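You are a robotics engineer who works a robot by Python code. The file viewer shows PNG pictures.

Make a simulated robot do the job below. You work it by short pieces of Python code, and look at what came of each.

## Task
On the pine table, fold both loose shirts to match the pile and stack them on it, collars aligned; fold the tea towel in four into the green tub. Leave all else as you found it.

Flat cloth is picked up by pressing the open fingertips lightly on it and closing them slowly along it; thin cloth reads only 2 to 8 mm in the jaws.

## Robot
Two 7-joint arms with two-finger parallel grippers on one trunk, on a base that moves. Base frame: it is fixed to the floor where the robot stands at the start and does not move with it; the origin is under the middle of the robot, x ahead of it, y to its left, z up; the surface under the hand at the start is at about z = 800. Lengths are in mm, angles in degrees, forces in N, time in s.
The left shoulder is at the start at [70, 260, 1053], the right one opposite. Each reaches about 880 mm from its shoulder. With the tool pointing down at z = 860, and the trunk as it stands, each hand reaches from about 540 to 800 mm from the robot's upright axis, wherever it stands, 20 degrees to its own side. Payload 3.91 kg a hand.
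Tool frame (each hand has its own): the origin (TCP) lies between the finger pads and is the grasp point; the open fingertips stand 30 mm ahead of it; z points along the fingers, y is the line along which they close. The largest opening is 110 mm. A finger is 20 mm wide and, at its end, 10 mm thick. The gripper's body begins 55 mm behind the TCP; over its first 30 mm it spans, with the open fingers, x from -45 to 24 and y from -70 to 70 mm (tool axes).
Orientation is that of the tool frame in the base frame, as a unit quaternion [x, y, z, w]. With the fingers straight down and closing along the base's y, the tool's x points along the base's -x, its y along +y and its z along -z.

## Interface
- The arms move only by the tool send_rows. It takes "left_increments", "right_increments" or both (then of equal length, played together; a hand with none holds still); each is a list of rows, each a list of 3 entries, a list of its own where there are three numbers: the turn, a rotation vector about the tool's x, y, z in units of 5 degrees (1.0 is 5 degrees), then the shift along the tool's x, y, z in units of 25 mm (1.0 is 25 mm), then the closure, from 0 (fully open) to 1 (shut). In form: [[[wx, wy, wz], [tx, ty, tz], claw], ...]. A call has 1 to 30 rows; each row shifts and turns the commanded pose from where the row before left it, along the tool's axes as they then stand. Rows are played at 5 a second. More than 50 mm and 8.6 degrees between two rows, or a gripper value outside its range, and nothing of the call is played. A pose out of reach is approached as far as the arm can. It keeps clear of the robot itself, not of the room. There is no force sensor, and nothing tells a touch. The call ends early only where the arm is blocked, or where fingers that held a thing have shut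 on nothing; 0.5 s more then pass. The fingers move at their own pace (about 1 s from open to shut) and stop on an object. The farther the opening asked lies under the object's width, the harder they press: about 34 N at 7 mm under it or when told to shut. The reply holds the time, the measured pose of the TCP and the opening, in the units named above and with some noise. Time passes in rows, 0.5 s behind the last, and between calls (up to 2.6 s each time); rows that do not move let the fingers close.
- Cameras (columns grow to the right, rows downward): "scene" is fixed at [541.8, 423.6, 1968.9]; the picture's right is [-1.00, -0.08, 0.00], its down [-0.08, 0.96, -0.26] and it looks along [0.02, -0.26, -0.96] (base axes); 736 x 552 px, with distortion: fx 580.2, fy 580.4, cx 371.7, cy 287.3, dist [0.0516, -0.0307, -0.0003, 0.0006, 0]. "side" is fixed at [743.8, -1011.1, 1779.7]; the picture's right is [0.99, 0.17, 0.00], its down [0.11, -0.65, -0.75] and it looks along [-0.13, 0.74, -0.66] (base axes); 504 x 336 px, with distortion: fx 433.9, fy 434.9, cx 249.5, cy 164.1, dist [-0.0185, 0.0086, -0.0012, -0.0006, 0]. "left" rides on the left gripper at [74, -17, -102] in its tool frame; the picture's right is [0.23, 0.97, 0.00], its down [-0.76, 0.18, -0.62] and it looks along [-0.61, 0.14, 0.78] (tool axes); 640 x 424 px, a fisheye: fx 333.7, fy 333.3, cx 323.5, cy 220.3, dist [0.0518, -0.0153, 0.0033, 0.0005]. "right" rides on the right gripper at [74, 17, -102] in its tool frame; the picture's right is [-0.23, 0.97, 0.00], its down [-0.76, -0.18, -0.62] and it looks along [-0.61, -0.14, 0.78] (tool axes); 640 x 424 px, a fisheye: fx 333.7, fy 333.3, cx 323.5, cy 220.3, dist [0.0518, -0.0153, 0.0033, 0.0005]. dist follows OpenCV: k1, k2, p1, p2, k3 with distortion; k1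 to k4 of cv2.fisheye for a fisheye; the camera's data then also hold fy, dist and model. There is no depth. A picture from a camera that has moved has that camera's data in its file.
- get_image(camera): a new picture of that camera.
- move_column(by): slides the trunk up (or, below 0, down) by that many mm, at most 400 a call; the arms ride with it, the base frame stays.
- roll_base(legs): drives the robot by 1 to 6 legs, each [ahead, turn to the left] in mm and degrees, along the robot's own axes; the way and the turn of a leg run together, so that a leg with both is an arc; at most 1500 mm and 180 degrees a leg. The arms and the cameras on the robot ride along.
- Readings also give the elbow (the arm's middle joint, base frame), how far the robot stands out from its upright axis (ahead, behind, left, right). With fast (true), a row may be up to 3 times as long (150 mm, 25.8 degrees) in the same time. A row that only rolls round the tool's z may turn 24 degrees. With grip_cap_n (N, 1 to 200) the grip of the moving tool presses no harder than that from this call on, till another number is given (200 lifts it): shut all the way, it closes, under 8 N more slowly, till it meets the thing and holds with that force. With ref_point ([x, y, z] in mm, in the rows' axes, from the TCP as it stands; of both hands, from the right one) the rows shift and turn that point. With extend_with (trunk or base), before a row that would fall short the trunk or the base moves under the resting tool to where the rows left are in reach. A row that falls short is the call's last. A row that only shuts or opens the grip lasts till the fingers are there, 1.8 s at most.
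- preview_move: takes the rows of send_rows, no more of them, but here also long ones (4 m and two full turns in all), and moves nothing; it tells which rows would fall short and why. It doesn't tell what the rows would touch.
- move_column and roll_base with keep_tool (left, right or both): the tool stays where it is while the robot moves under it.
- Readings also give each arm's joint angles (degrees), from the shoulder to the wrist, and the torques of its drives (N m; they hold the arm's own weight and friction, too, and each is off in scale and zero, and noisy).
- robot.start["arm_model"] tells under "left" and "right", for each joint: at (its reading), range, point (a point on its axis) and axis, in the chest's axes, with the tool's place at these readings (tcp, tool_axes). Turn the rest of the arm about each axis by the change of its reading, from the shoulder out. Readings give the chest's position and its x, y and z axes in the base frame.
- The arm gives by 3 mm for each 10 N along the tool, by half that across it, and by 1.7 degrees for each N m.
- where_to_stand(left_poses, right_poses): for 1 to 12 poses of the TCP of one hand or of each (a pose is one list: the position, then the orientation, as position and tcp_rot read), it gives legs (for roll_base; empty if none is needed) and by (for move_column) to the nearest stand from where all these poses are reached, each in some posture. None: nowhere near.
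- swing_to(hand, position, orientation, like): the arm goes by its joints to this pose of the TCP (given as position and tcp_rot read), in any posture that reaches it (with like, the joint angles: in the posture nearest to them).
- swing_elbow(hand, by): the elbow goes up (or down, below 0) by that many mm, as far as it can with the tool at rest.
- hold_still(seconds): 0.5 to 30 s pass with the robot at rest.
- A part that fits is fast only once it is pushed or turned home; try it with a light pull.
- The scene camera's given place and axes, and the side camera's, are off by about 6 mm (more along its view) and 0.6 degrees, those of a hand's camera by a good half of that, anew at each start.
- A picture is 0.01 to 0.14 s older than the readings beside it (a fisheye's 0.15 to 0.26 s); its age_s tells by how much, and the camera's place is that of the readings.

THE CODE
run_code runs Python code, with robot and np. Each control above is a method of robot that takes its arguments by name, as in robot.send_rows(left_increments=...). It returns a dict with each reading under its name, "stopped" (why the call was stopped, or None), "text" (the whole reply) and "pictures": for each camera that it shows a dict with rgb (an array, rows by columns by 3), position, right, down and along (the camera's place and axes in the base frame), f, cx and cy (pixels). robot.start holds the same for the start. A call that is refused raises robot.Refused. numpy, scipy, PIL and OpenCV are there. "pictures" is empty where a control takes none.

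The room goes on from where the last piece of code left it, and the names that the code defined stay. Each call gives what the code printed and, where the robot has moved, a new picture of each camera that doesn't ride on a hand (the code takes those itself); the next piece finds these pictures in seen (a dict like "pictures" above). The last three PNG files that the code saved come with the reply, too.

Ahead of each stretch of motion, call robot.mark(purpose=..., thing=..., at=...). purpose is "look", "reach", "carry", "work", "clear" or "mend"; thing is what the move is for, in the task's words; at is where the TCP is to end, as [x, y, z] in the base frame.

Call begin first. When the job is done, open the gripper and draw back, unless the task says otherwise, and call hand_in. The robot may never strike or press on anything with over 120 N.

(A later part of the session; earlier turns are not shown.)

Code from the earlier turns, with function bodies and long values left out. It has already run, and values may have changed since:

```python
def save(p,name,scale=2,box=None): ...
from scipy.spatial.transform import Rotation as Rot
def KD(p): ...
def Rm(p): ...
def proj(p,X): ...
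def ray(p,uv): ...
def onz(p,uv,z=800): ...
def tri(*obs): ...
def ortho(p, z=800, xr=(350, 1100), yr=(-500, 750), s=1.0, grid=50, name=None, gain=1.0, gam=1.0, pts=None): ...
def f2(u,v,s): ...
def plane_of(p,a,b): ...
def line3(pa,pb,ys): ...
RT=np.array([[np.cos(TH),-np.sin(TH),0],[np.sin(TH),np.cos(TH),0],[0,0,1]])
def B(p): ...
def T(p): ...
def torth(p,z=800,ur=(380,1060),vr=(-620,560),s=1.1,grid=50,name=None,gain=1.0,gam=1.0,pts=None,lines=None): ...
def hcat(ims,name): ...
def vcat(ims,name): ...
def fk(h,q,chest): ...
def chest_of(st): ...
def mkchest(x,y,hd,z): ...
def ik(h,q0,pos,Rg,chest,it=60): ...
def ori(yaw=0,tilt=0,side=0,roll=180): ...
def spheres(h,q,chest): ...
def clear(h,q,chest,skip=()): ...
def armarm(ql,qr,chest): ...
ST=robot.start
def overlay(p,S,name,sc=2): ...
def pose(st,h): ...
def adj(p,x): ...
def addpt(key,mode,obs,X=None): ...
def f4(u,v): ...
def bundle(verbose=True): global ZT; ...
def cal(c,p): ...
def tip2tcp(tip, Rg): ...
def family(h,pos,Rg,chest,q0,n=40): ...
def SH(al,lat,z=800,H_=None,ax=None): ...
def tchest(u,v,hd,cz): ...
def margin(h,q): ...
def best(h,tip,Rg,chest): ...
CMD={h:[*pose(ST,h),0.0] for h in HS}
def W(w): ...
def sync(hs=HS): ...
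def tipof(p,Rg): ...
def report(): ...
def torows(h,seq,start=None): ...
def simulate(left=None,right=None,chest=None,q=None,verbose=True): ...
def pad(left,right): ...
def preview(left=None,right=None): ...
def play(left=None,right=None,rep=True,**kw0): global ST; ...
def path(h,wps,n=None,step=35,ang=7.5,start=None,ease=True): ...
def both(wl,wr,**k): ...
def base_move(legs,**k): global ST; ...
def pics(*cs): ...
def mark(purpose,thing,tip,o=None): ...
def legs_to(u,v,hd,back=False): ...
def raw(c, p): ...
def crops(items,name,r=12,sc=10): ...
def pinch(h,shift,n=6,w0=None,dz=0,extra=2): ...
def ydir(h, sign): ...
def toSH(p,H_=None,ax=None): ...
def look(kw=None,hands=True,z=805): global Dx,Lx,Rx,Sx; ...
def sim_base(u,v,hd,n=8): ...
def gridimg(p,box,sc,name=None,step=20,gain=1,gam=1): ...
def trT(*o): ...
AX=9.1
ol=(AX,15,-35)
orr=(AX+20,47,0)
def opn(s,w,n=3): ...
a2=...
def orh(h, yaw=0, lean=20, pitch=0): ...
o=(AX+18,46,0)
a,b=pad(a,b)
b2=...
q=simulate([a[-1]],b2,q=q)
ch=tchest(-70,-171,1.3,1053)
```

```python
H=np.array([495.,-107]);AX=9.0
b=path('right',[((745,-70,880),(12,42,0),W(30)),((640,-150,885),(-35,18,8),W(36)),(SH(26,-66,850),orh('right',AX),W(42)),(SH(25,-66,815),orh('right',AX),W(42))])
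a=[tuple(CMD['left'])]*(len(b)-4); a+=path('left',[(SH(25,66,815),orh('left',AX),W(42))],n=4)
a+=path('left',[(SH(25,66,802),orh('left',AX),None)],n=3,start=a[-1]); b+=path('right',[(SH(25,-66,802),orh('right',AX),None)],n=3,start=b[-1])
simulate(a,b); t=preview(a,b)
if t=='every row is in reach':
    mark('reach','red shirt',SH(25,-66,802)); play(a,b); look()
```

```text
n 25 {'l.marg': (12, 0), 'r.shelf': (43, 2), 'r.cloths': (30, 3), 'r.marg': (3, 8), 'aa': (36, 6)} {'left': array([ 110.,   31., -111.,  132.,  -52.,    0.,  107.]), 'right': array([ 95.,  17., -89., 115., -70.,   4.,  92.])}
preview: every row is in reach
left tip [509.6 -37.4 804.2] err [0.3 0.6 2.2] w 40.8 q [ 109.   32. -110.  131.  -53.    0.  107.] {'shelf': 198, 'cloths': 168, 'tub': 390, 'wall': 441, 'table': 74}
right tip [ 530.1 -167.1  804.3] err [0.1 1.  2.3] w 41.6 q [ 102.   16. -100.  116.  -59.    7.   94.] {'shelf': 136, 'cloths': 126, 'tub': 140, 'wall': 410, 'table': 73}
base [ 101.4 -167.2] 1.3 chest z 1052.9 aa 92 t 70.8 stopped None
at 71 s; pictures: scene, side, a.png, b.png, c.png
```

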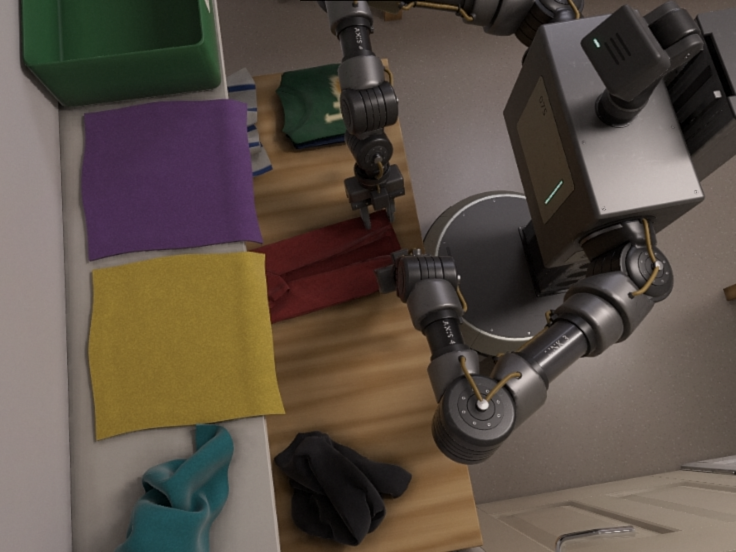

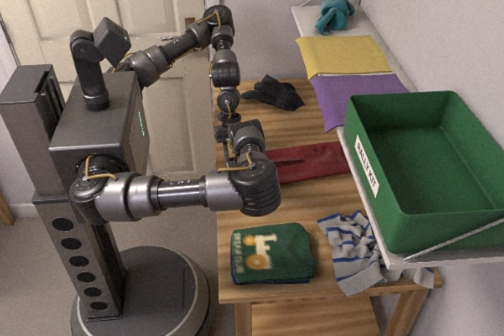

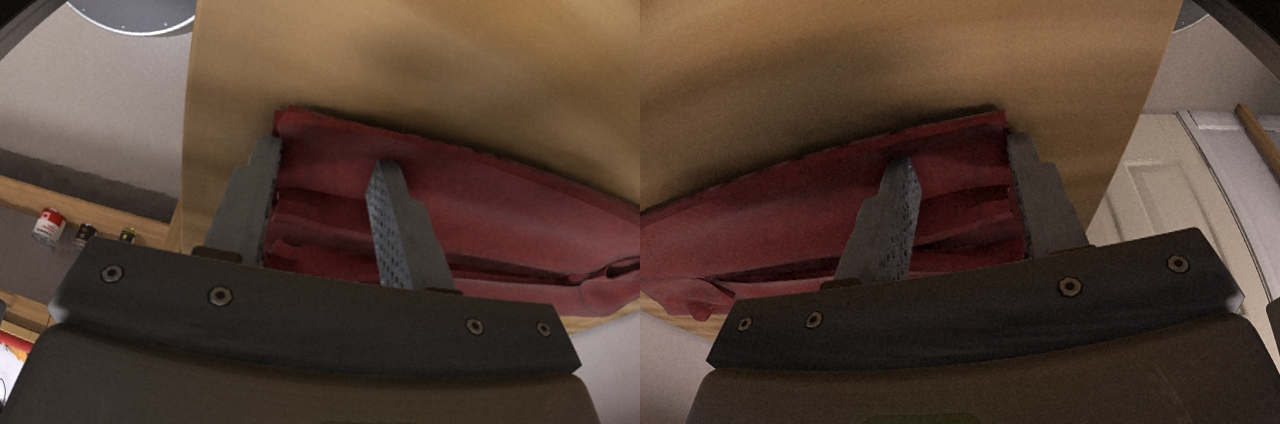

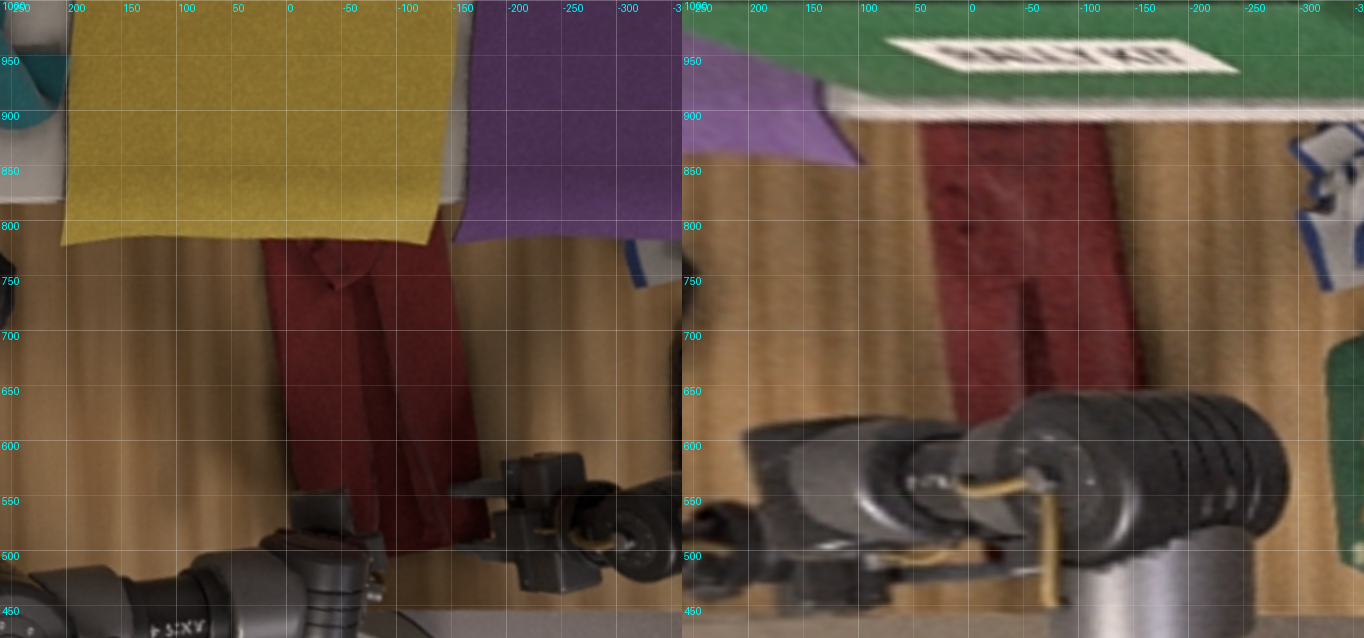

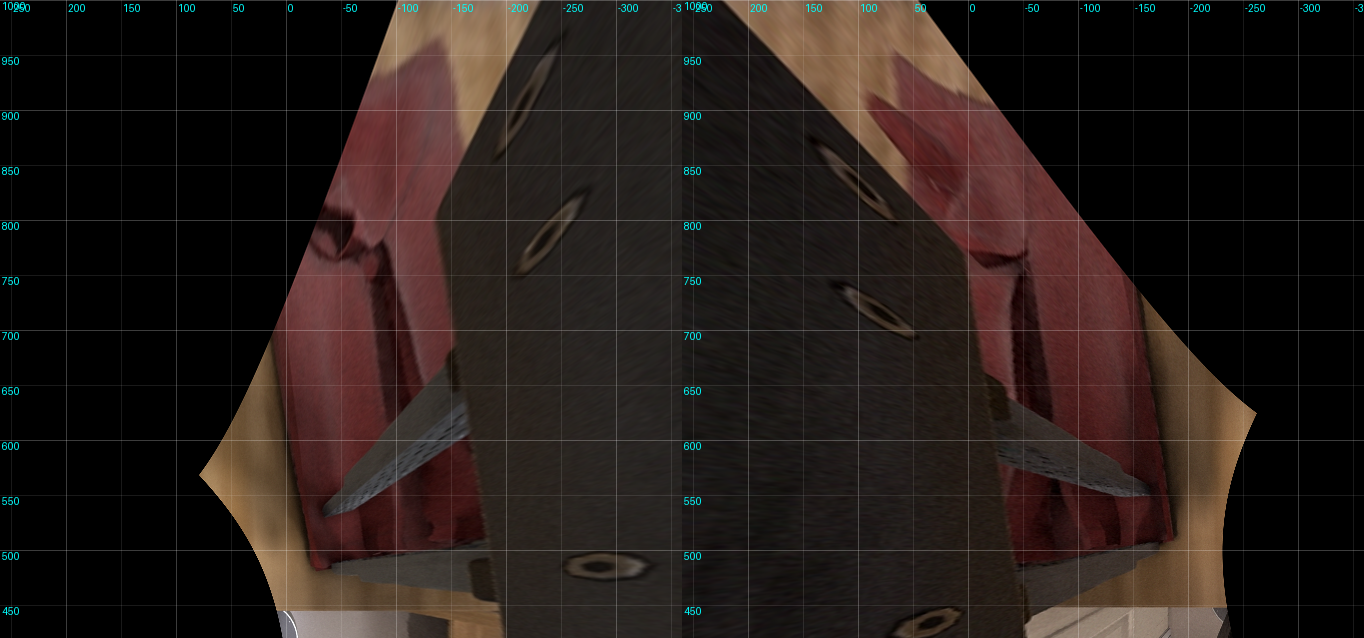

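```python
mark('work','red shirt',SH(22,-66,990))
play(pinch('left',(0,0),n=7),pinch('right',(0,0),n=7))
if min(ST['left_gripper_width'],ST['right_gripper_width'])>1.5:
    wl=[(SH(22,66,860),orh('left',AX,20,4),1),(SH(20,66,975),orh('left',AX-2,20,8),1)]
    wr=[(SH(22,-66,860),orh('right',AX,20,4),1),(SH(16,-66,975),orh('right',AX-2,20,8),1)]
    a,b=both(wl,wr,step=22); simulate(a,b); t=preview(a,b)
    if t=='every row is in reach': play(a,b)
look(); save(Dx,'c.png',4,(190,60,400,240))
```

```text
left tip [509.6 -37.6 804.1] err [0.1 0.6 2.1] w 4.7 q [ 109.   32. -110.  132.  -53.    0.  106.] {'shelf': 199, 'cloths': 169, 'tub': 392, 'wall': 442, 'table': 73}
right tip [ 529.8 -166.8  805.1] err [-0.3  1.4  3.1] w 7.0 q [ 102.   16. -100.  116.  -59.    6.   94.] {'shelf': 136, 'cloths': 128, 'tub': 140, 'wall': 410, 'table': 74}
base [ 101.4 -167.2] 1.3 chest z 1052.6 aa 92 t 74.8 stopped None
n 10 {'l.marg': (8, 4), 'r.marg': (19, 9)} {'left': array([ 132.,   33., -100.,  133.,  -58.,   21.,  114.]), 'right': array([122.,  18., -88., 120., -65.,  20., 105.])}
preview: every row is in reach
left tip [504.8 -37.7 974.7] err [ 0.5  1.1 -0.3] w 4.7 q [ 133.   34. -100.  133.  -57.   21.  114.] {'shelf': 186, 'cloths': 156, 'tub': 345, 'wall': 460, 'table': 237}
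right tip [ 520.6 -168.5  975.2] err [-0.4  1.1  0.2] w 6.2 q [122.  18. -88. 120. -65.  20. 105.] {'shelf': 167, 'cloths': 137, 'tub': 190, 'wall': 441, 'table': 236}
base [ 101.4 -167.2] 1.3 chest z 1052.5 aa 93 t 77.3 stopped None
at 77 s; pictures: scene, side, a.png, b.png, c.png
```

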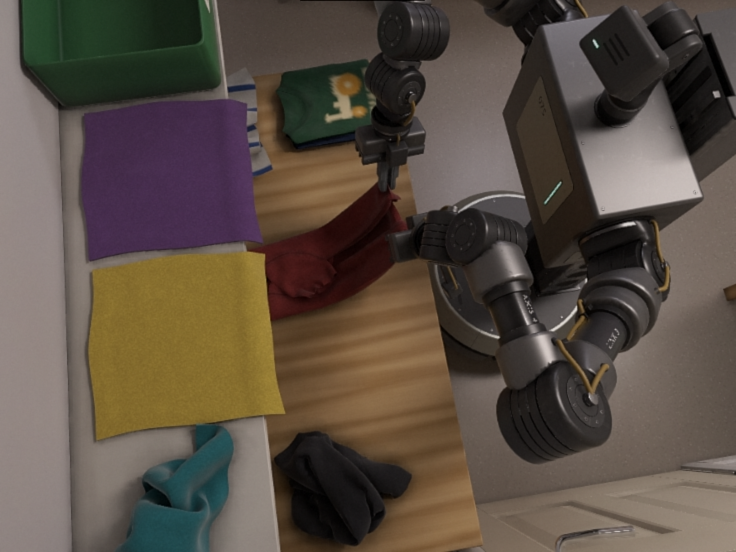

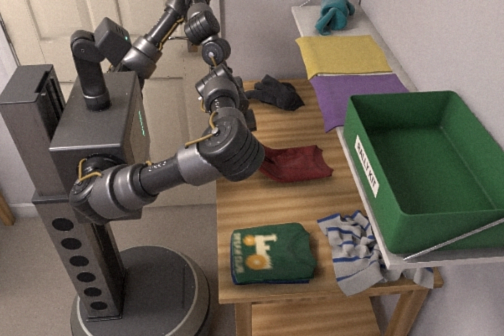

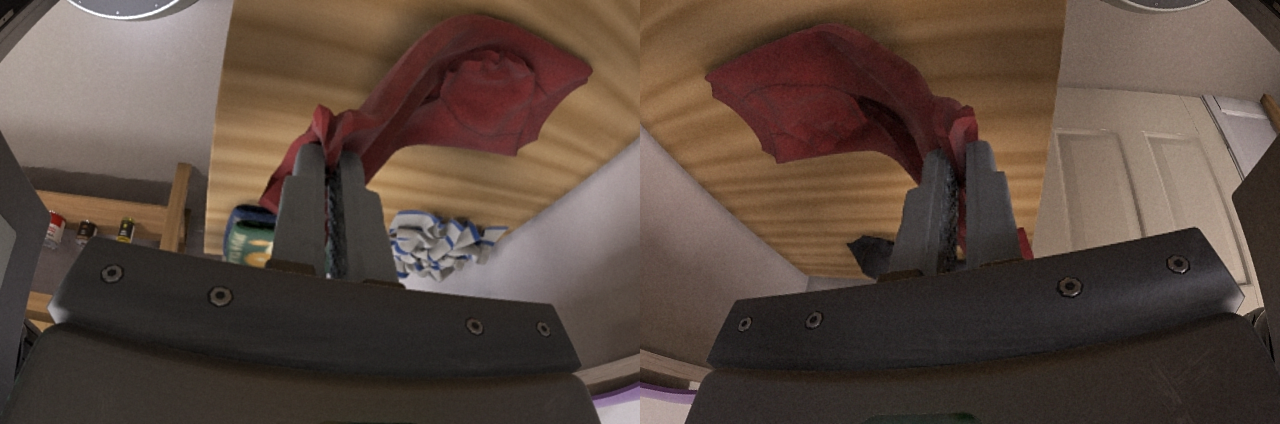

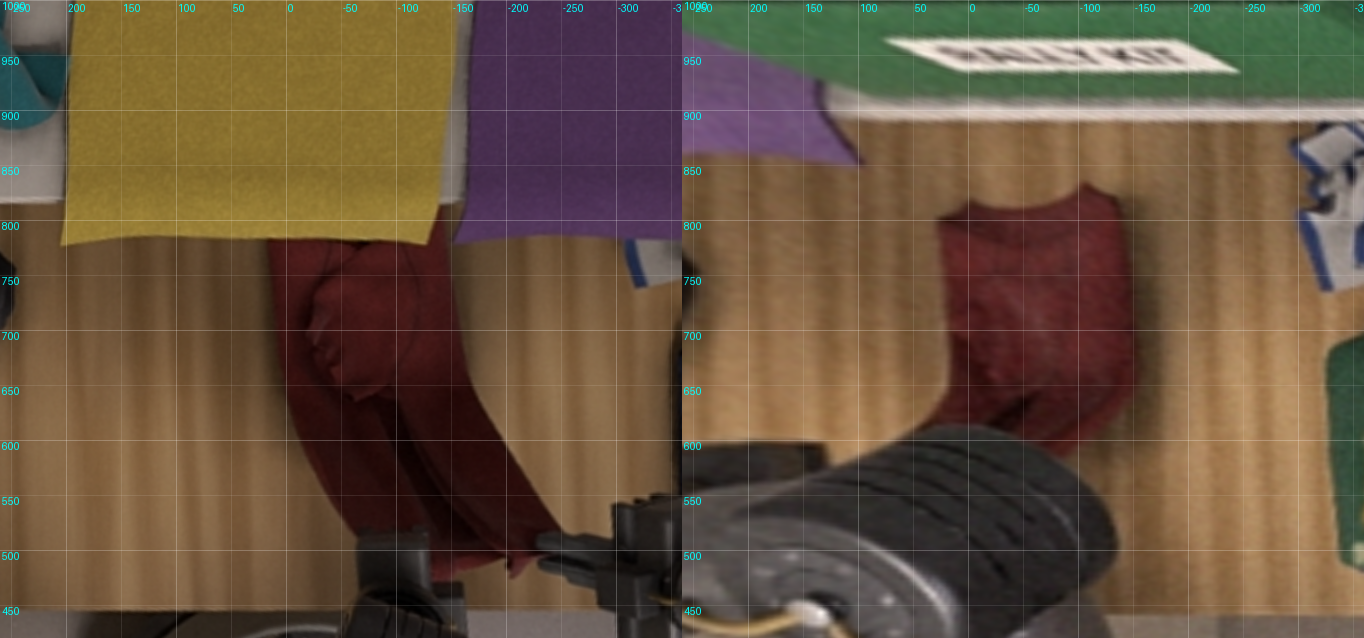

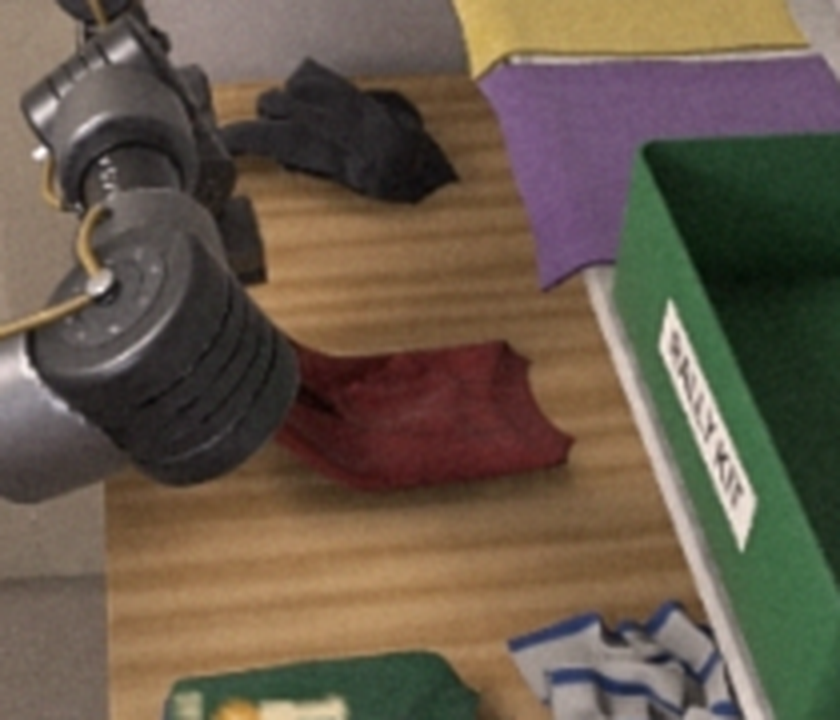

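```python
mark('work','red shirt',(363,-105,975))
base_move([[-150,0]])
look(dict(ur=(330,800),vr=(-300,100),s=1.6),z=806)
```

```text
left tip [354.9 -40.4 974.3] err [0. 0. 0.] w 4.7 q [ 133.   34. -100.  133.  -57.   21.  114.] {'shelf': 336, 'cloths': 306, 'tub': 447, 'wall': 610, 'table': 254}
right tip [ 371.  -171.6  974.6] err [0. 0. 0.] w 6.2 q [122.  18. -88. 120. -65.  20. 106.] {'shelf': 317, 'cloths': 287, 'tub': 339, 'wall': 591, 'table': 252}
base [ -50.  -165.9] 1.2 chest z 1052.5 aa 93 t 79.5 stopped None
at 79 s; pictures: scene, side, a.png, b.png, c.png
```

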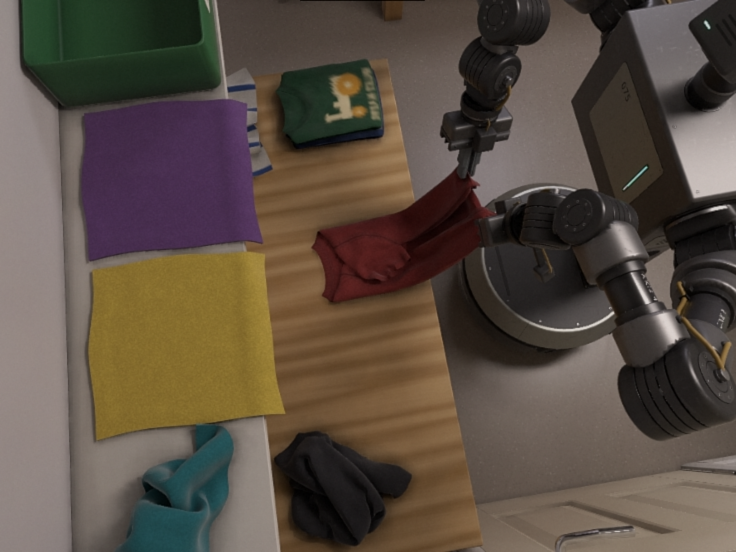

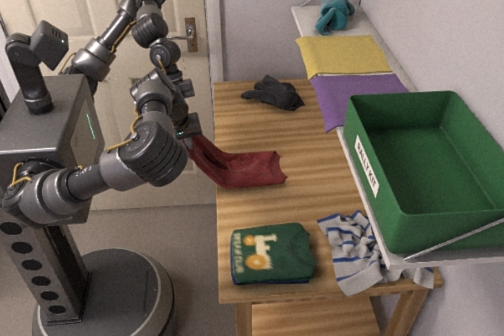

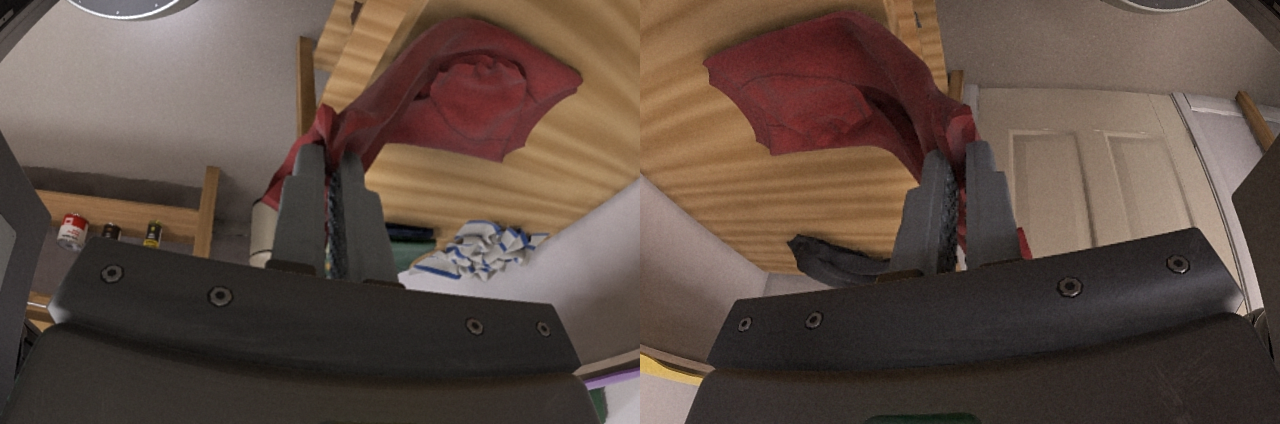

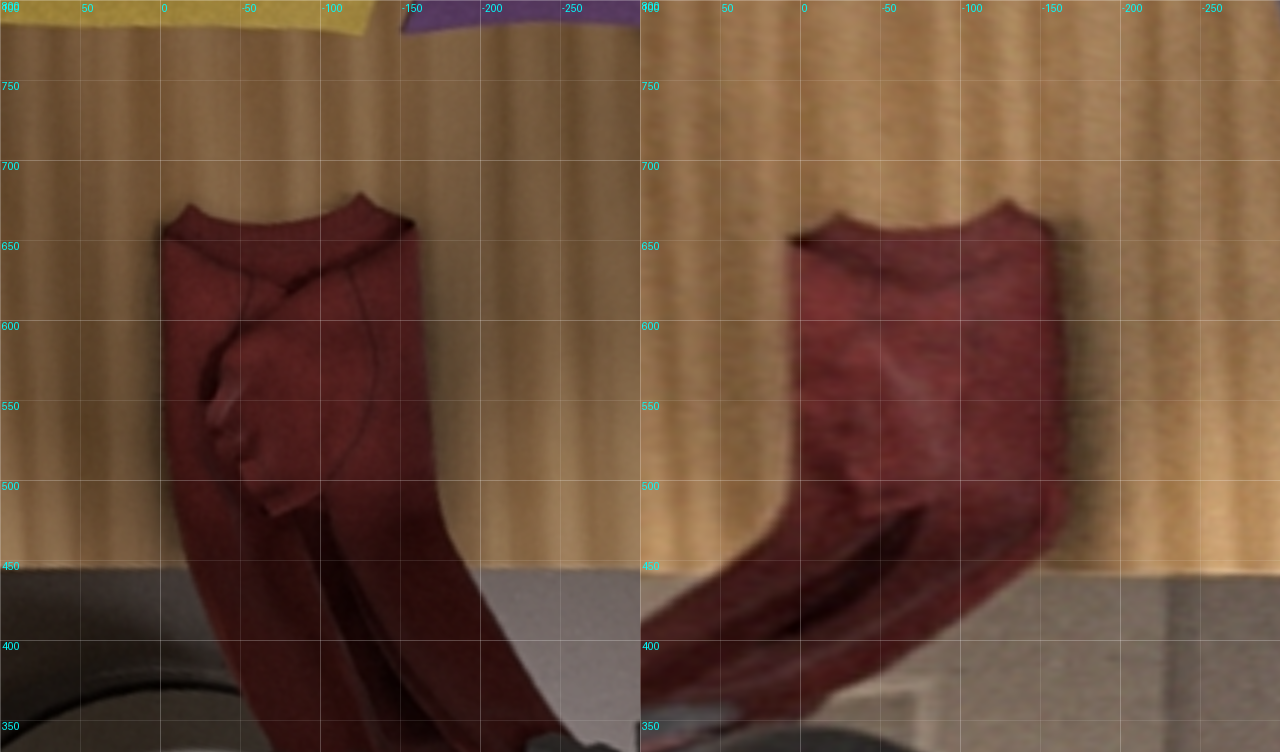

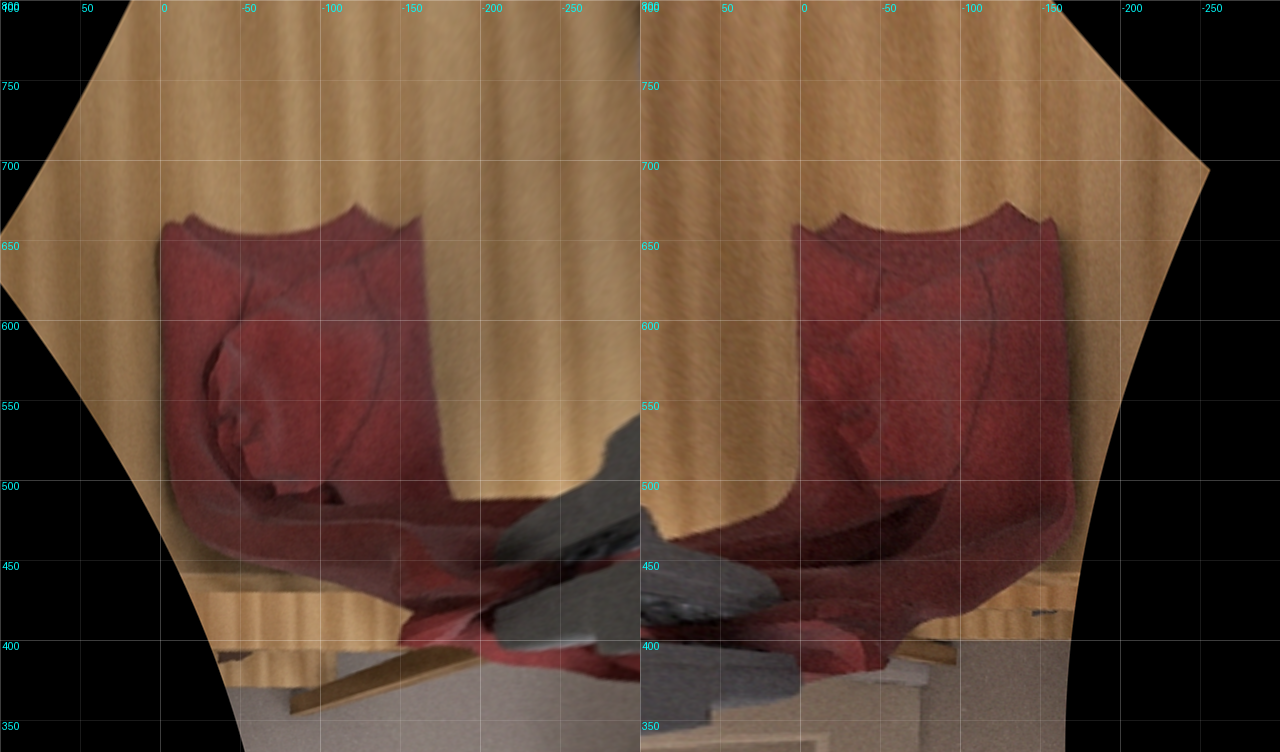

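```python
hcat([torth(Sx,835,(440,760),(-580,-330),2.6,grid=20),torth(Dx,835,(440,760),(-580,-330),2.6,grid=20)],'p.png')
H=np.array([671.5,-78]);AX=3.5
pts=[(-245,985,8),(-170,970,6),(-100,918,0),(-56,855,-6),(-46,823,-8)]
wl=[(SH(al,66,z),orh('left',AX,20,p),1) for al,z,p in pts]; wr=[(SH(al,-66,z),orh('right',AX,20,p),1) for al,z,p in pts]
a,b=both(wl,wr,step=22); simulate(a,b); t=preview(a,b)
```

```text
n 20 {'l.shelf': (69, 18), 'l.cloths': (42, 17), 'l.marg': (14, 0), 'r.shelf': (59, 17), 'r.cloths': (30, 17), 'r.marg': (3, 18), 'r.ok': (-3, 19)} {'left': array([ 105.,    5., -133.,   46.,  -53.,   58.,   58.]), 'right': array([ 100.,  -15., -144.,   25.,  -41.,   73.,   71.])}
preview: every row is in reach
at 79 s; pictures: scene, side, p.png
```

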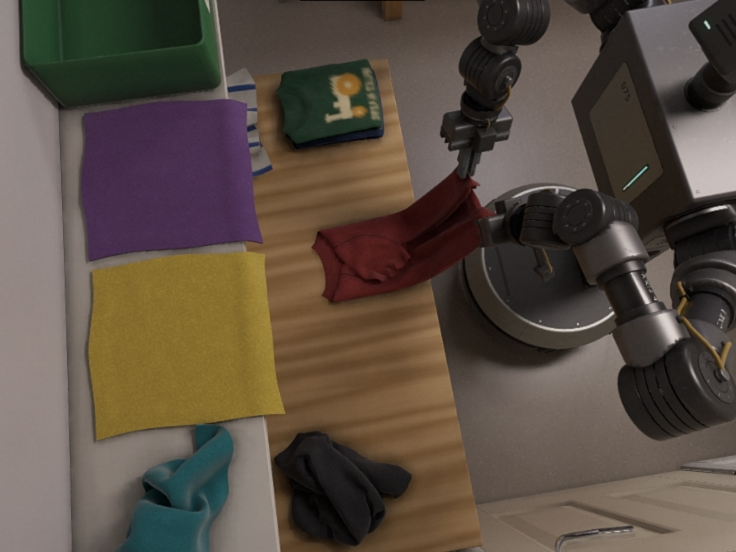

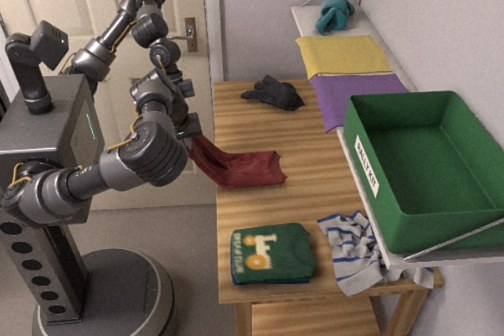

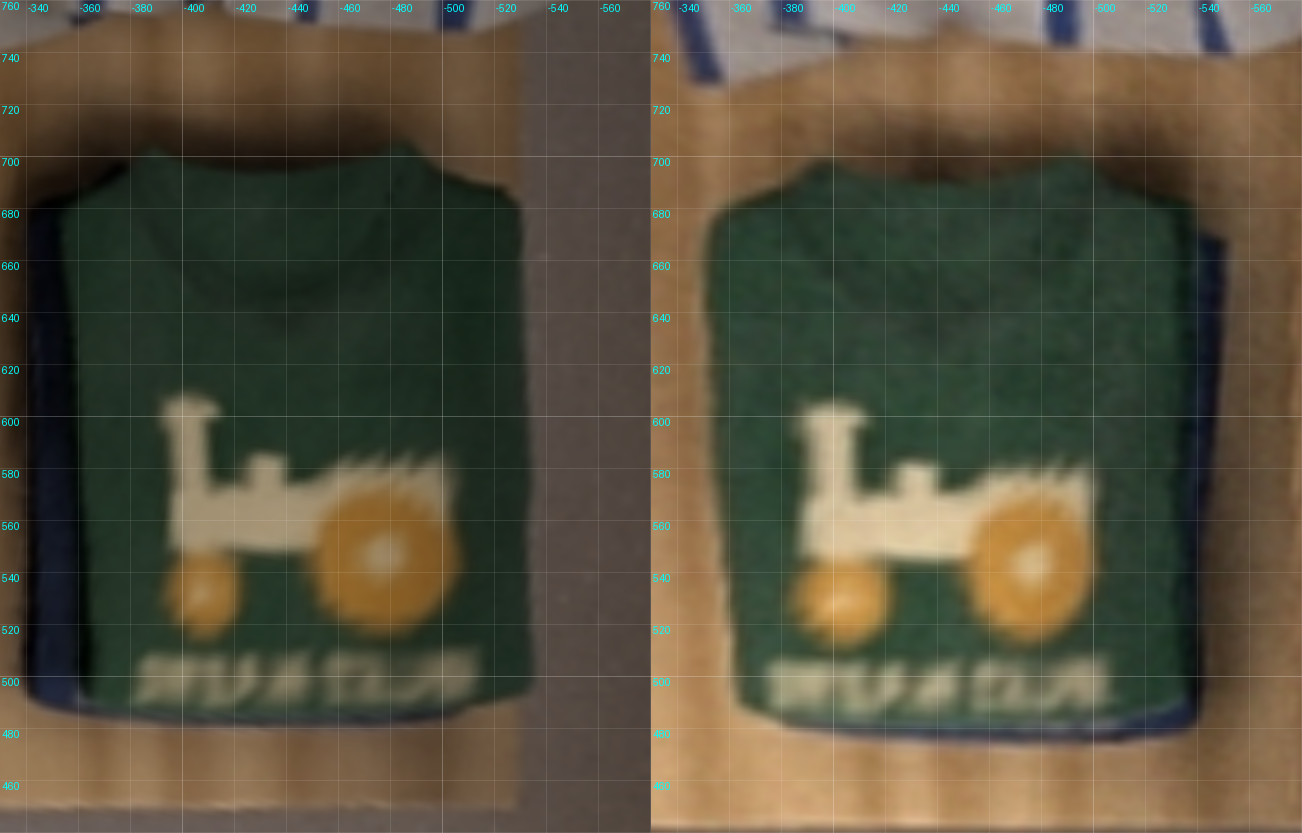

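```python
pts=[(-245,985,8),(-170,970,6),(-100,918,2),(-56,855,-2),(-46,823,-4)]
wl=[(SH(al,66,z),orh('left',AX,20,p),1) for al,z,p in pts]; wr=[(SH(al,-66,z),orh('right',AX,20,p),1) for al,z,p in pts]
a,b=both(wl,wr,step=22); simulate(a,b)
mark('work','red shirt',SH(-46,-66,823)); play(a,b); look(dict(ur=(330,800),vr=(-300,100),s=1.6),z=812)
```

```text
n 20 {'l.cloths': (54, 18), 'l.marg': (14, 0), 'r.shelf': (69, 18), 'r.cloths': (42, 17), 'r.marg': (9, 19)} {'left': array([ 106.,    9., -127.,   54.,  -53.,   49.,   59.]), 'right': array([ 101.,  -14., -135.,   28.,  -52.,   63.,   61.])}
left tip [620.6 -15.7 823.7] err [-1.1 -0.8  0.7] w 4.7 q [ 106.    9. -126.   53.  -55.   48.   58.] {'shelf': 83, 'cloths': 56, 'tub': 340, 'wall': 322, 'table': 91}
right tip [ 628.7 -146.5  824.3] err [-1.   0.2  1.3] w 6.2 q [ 101.  -14. -135.   28.  -53.   62.   61.] {'shelf': 71, 'cloths': 45, 'tub': 136, 'wall': 312, 'table': 90}
base [ -50.  -165.9] 1.2 chest z 1052.9 aa 91 t 83.9 stopped None
at 84 s; pictures: scene, side, a.png, b.png, c.png
```

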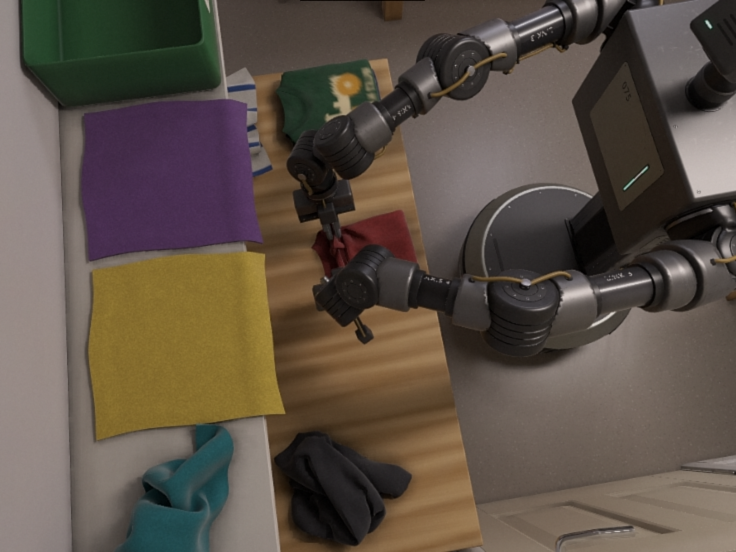

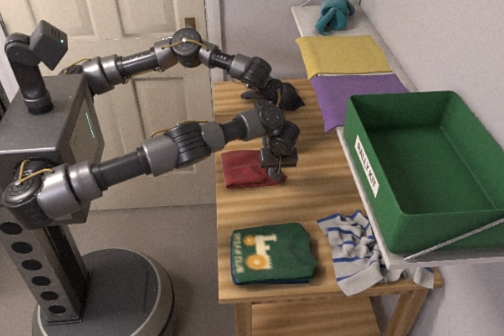

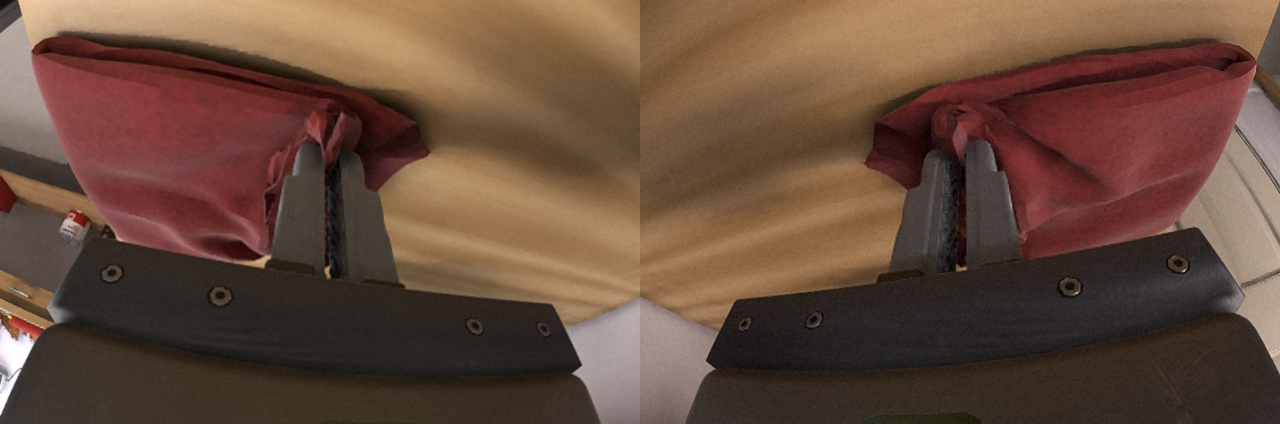

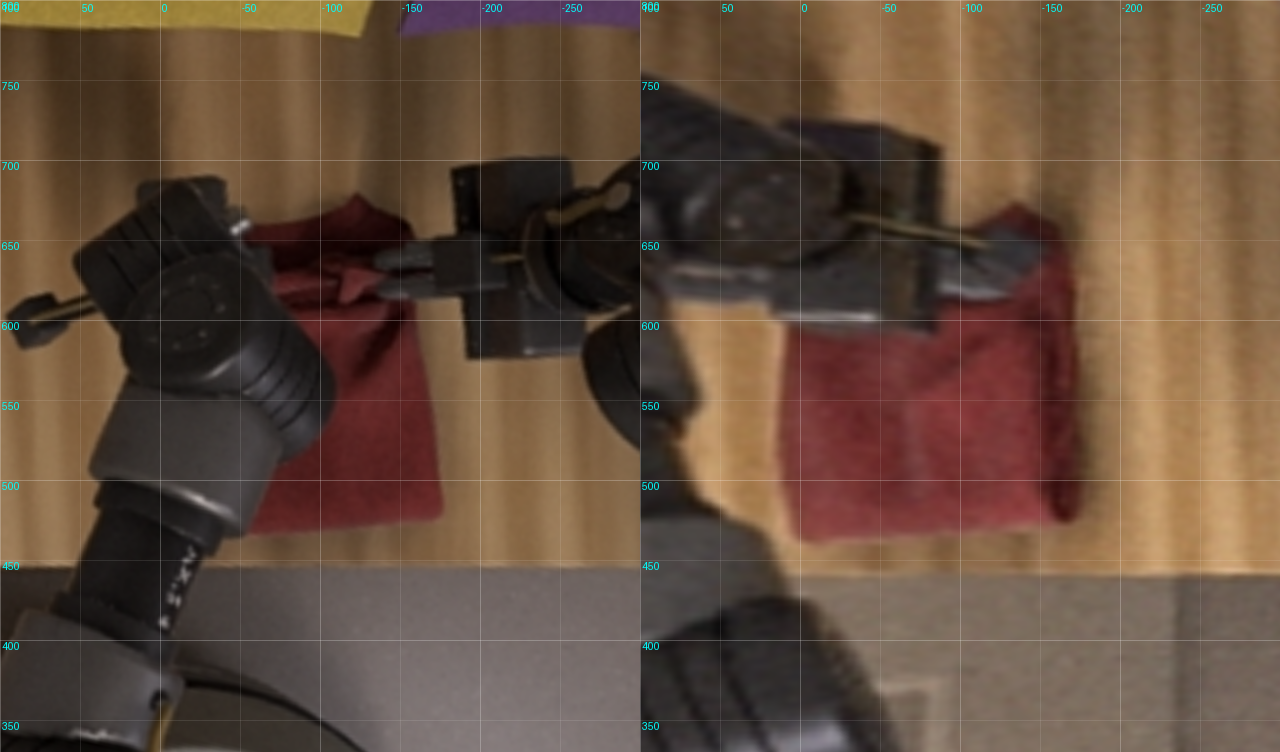

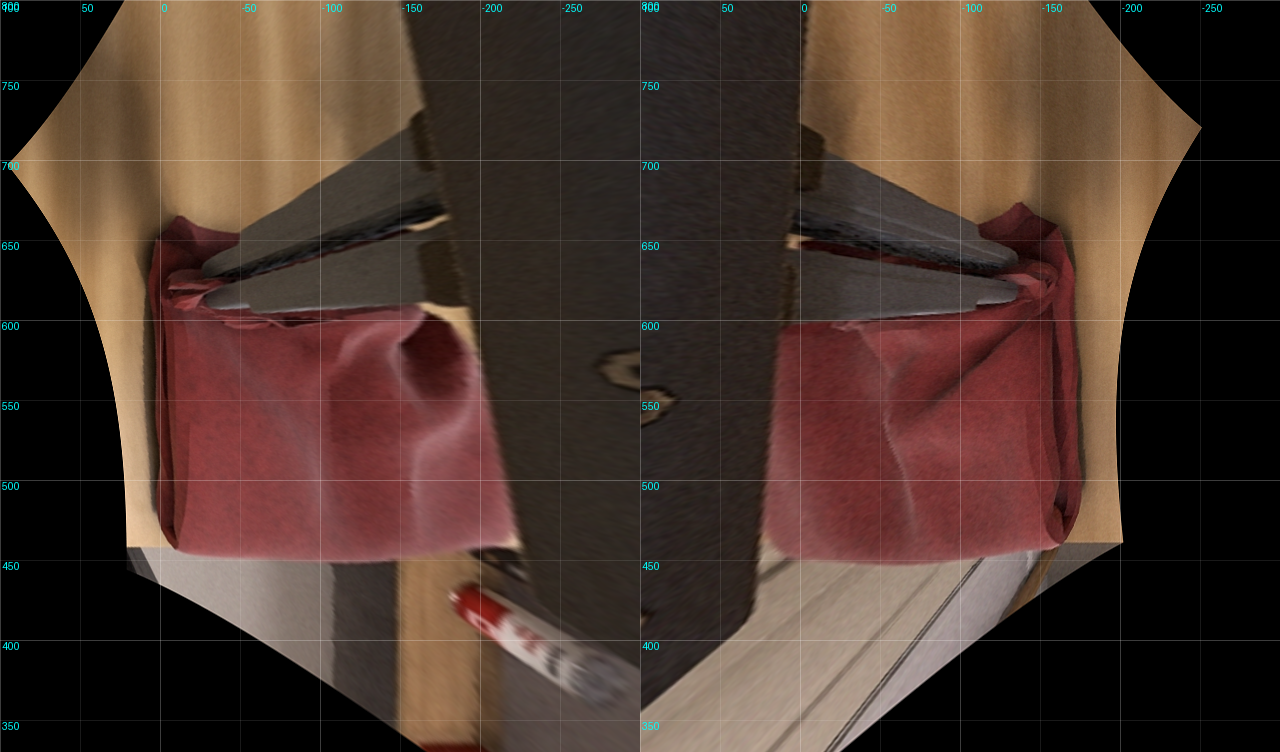

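```python
pts=[(-66,850,-4),(-84,846,-6),(-78,826,-8)]
wl=[(SH(al,66,z),orh('left',AX,20,p),1) for al,z,p in pts]; wr=[(SH(al,-66,z),orh('right',AX,20,p),1) for al,z,p in pts]
a,b=both(wl,wr,step=10); simulate(a,b)
mark('work','red shirt',SH(-78,-66,826)); play(a,b); look(dict(ur=(330,800),vr=(-300,100),s=1.6),z=812,hands=False)
```

```text
n 9 {'l.cloths': (52, 1), 'l.marg': (21, 0), 'r.shelf': (68, 0), 'r.cloths': (40, 1), 'r.marg': (9, 0)} {'left': array([ 107.,   12., -123.,   59.,  -57.,   47.,   60.]), 'right': array([ 102.,  -11., -127.,   34.,  -62.,   58.,   57.])}
left tip [589.  -17.1 826.7] err [-0.8 -0.2  0.7] w 4.7 q [ 108.   12. -124.   61.  -56.   47.   62.] {'shelf': 100, 'cloths': 71, 'tub': 345, 'wall': 347, 'table': 88}
right tip [ 596.9 -148.6  827.4] err [-0.7  0.1  1.4] w 6.2 q [ 103.  -11. -127.   35.  -62.   58.   57.] {'shelf': 85, 'cloths': 57, 'tub': 147, 'wall': 337, 'table': 89}
base [ -50.  -165.9] 1.2 chest z 1053.4 aa 91 t 86.3 stopped None
at 86 s; pictures: scene, side, a.png, b.png
```

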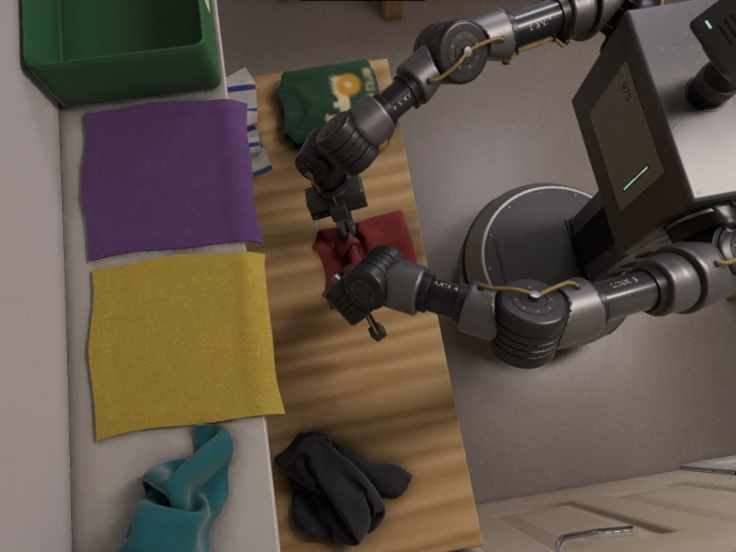

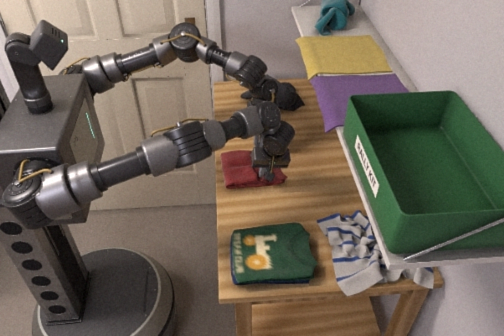

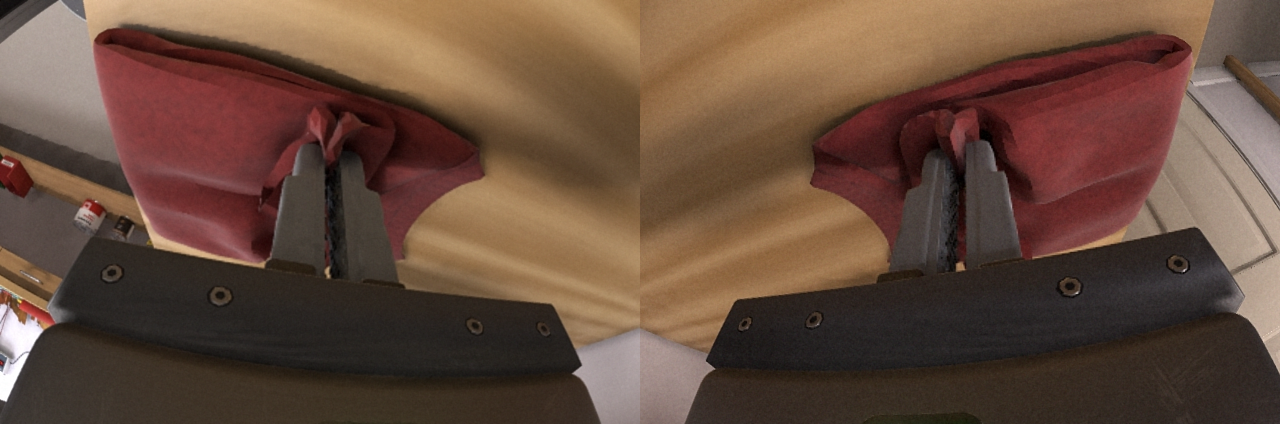

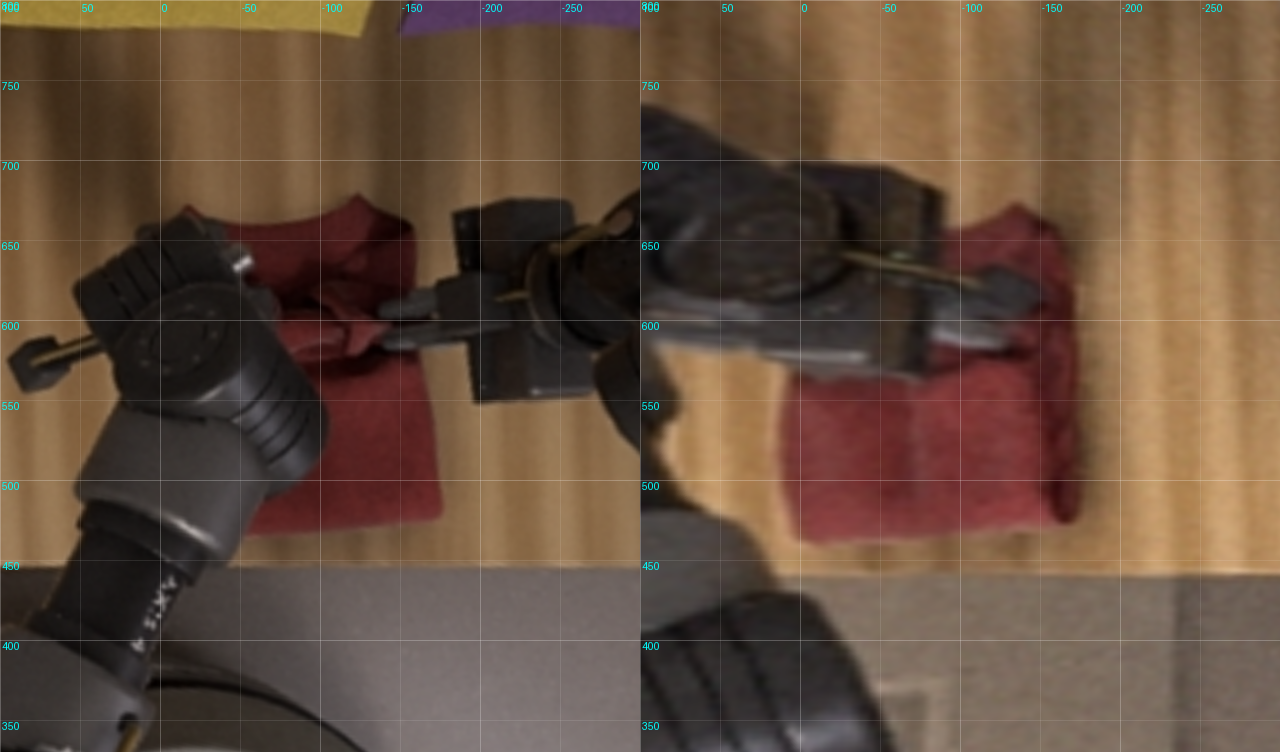

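```python
pts=[(-85,880,-4),(-135,938,2),(-205,962,6),(-268,945,8),(-270,922,8),(-215,934,5),(-140,912,0),(-92,862,-6),(-77,826,-10)]
wl=[(SH(al,66,z),orh('left',AX,20,p),1) for al,z,p in pts]; wr=[(SH(al,-66,z),orh('right',AX,20,p),1) for al,z,p in pts]
a,b=both(wl,wr,step=22); simulate(a,b); t=preview(a,b)
if t=='every row is in reach':
    mark('mend','red shirt',SH(-77,-66,826)); play(a,b); look(dict(ur=(330,800),vr=(-300,100),s=1.6),z=812,hands=False)
```

```text
n 30 {'l.cloths': (63, 29), 'l.marg': (17, 15), 'r.cloths': (50, 28), 'r.marg': (9, 29)} {'left': array([ 107.,   10., -126.,   56.,  -57.,   52.,   59.]), 'right': array([ 101.,  -14., -134.,   28.,  -60.,   67.,   57.])}
preview: every row is in reach
left tip [590.  -17.8 827.1] err [-0.7 -0.9  1.1] w 4.7 q [ 107.   10. -125.   56.  -59.   51.   58.] {'shelf': 91, 'cloths': 63, 'tub': 343, 'wall': 342, 'table': 86}
right tip [ 598.  -148.   826.9] err [-0.8  0.4  0.9] w 6.0 q [ 102.  -13. -133.   30.  -59.   66.   58.] {'shelf': 78, 'cloths': 51, 'tub': 141, 'wall': 333, 'table': 86}
base [ -50.  -165.9] 1.2 chest z 1052.1 aa 91 t 92.8 stopped None
at 93 s; pictures: scene, side, a.png, b.png
```

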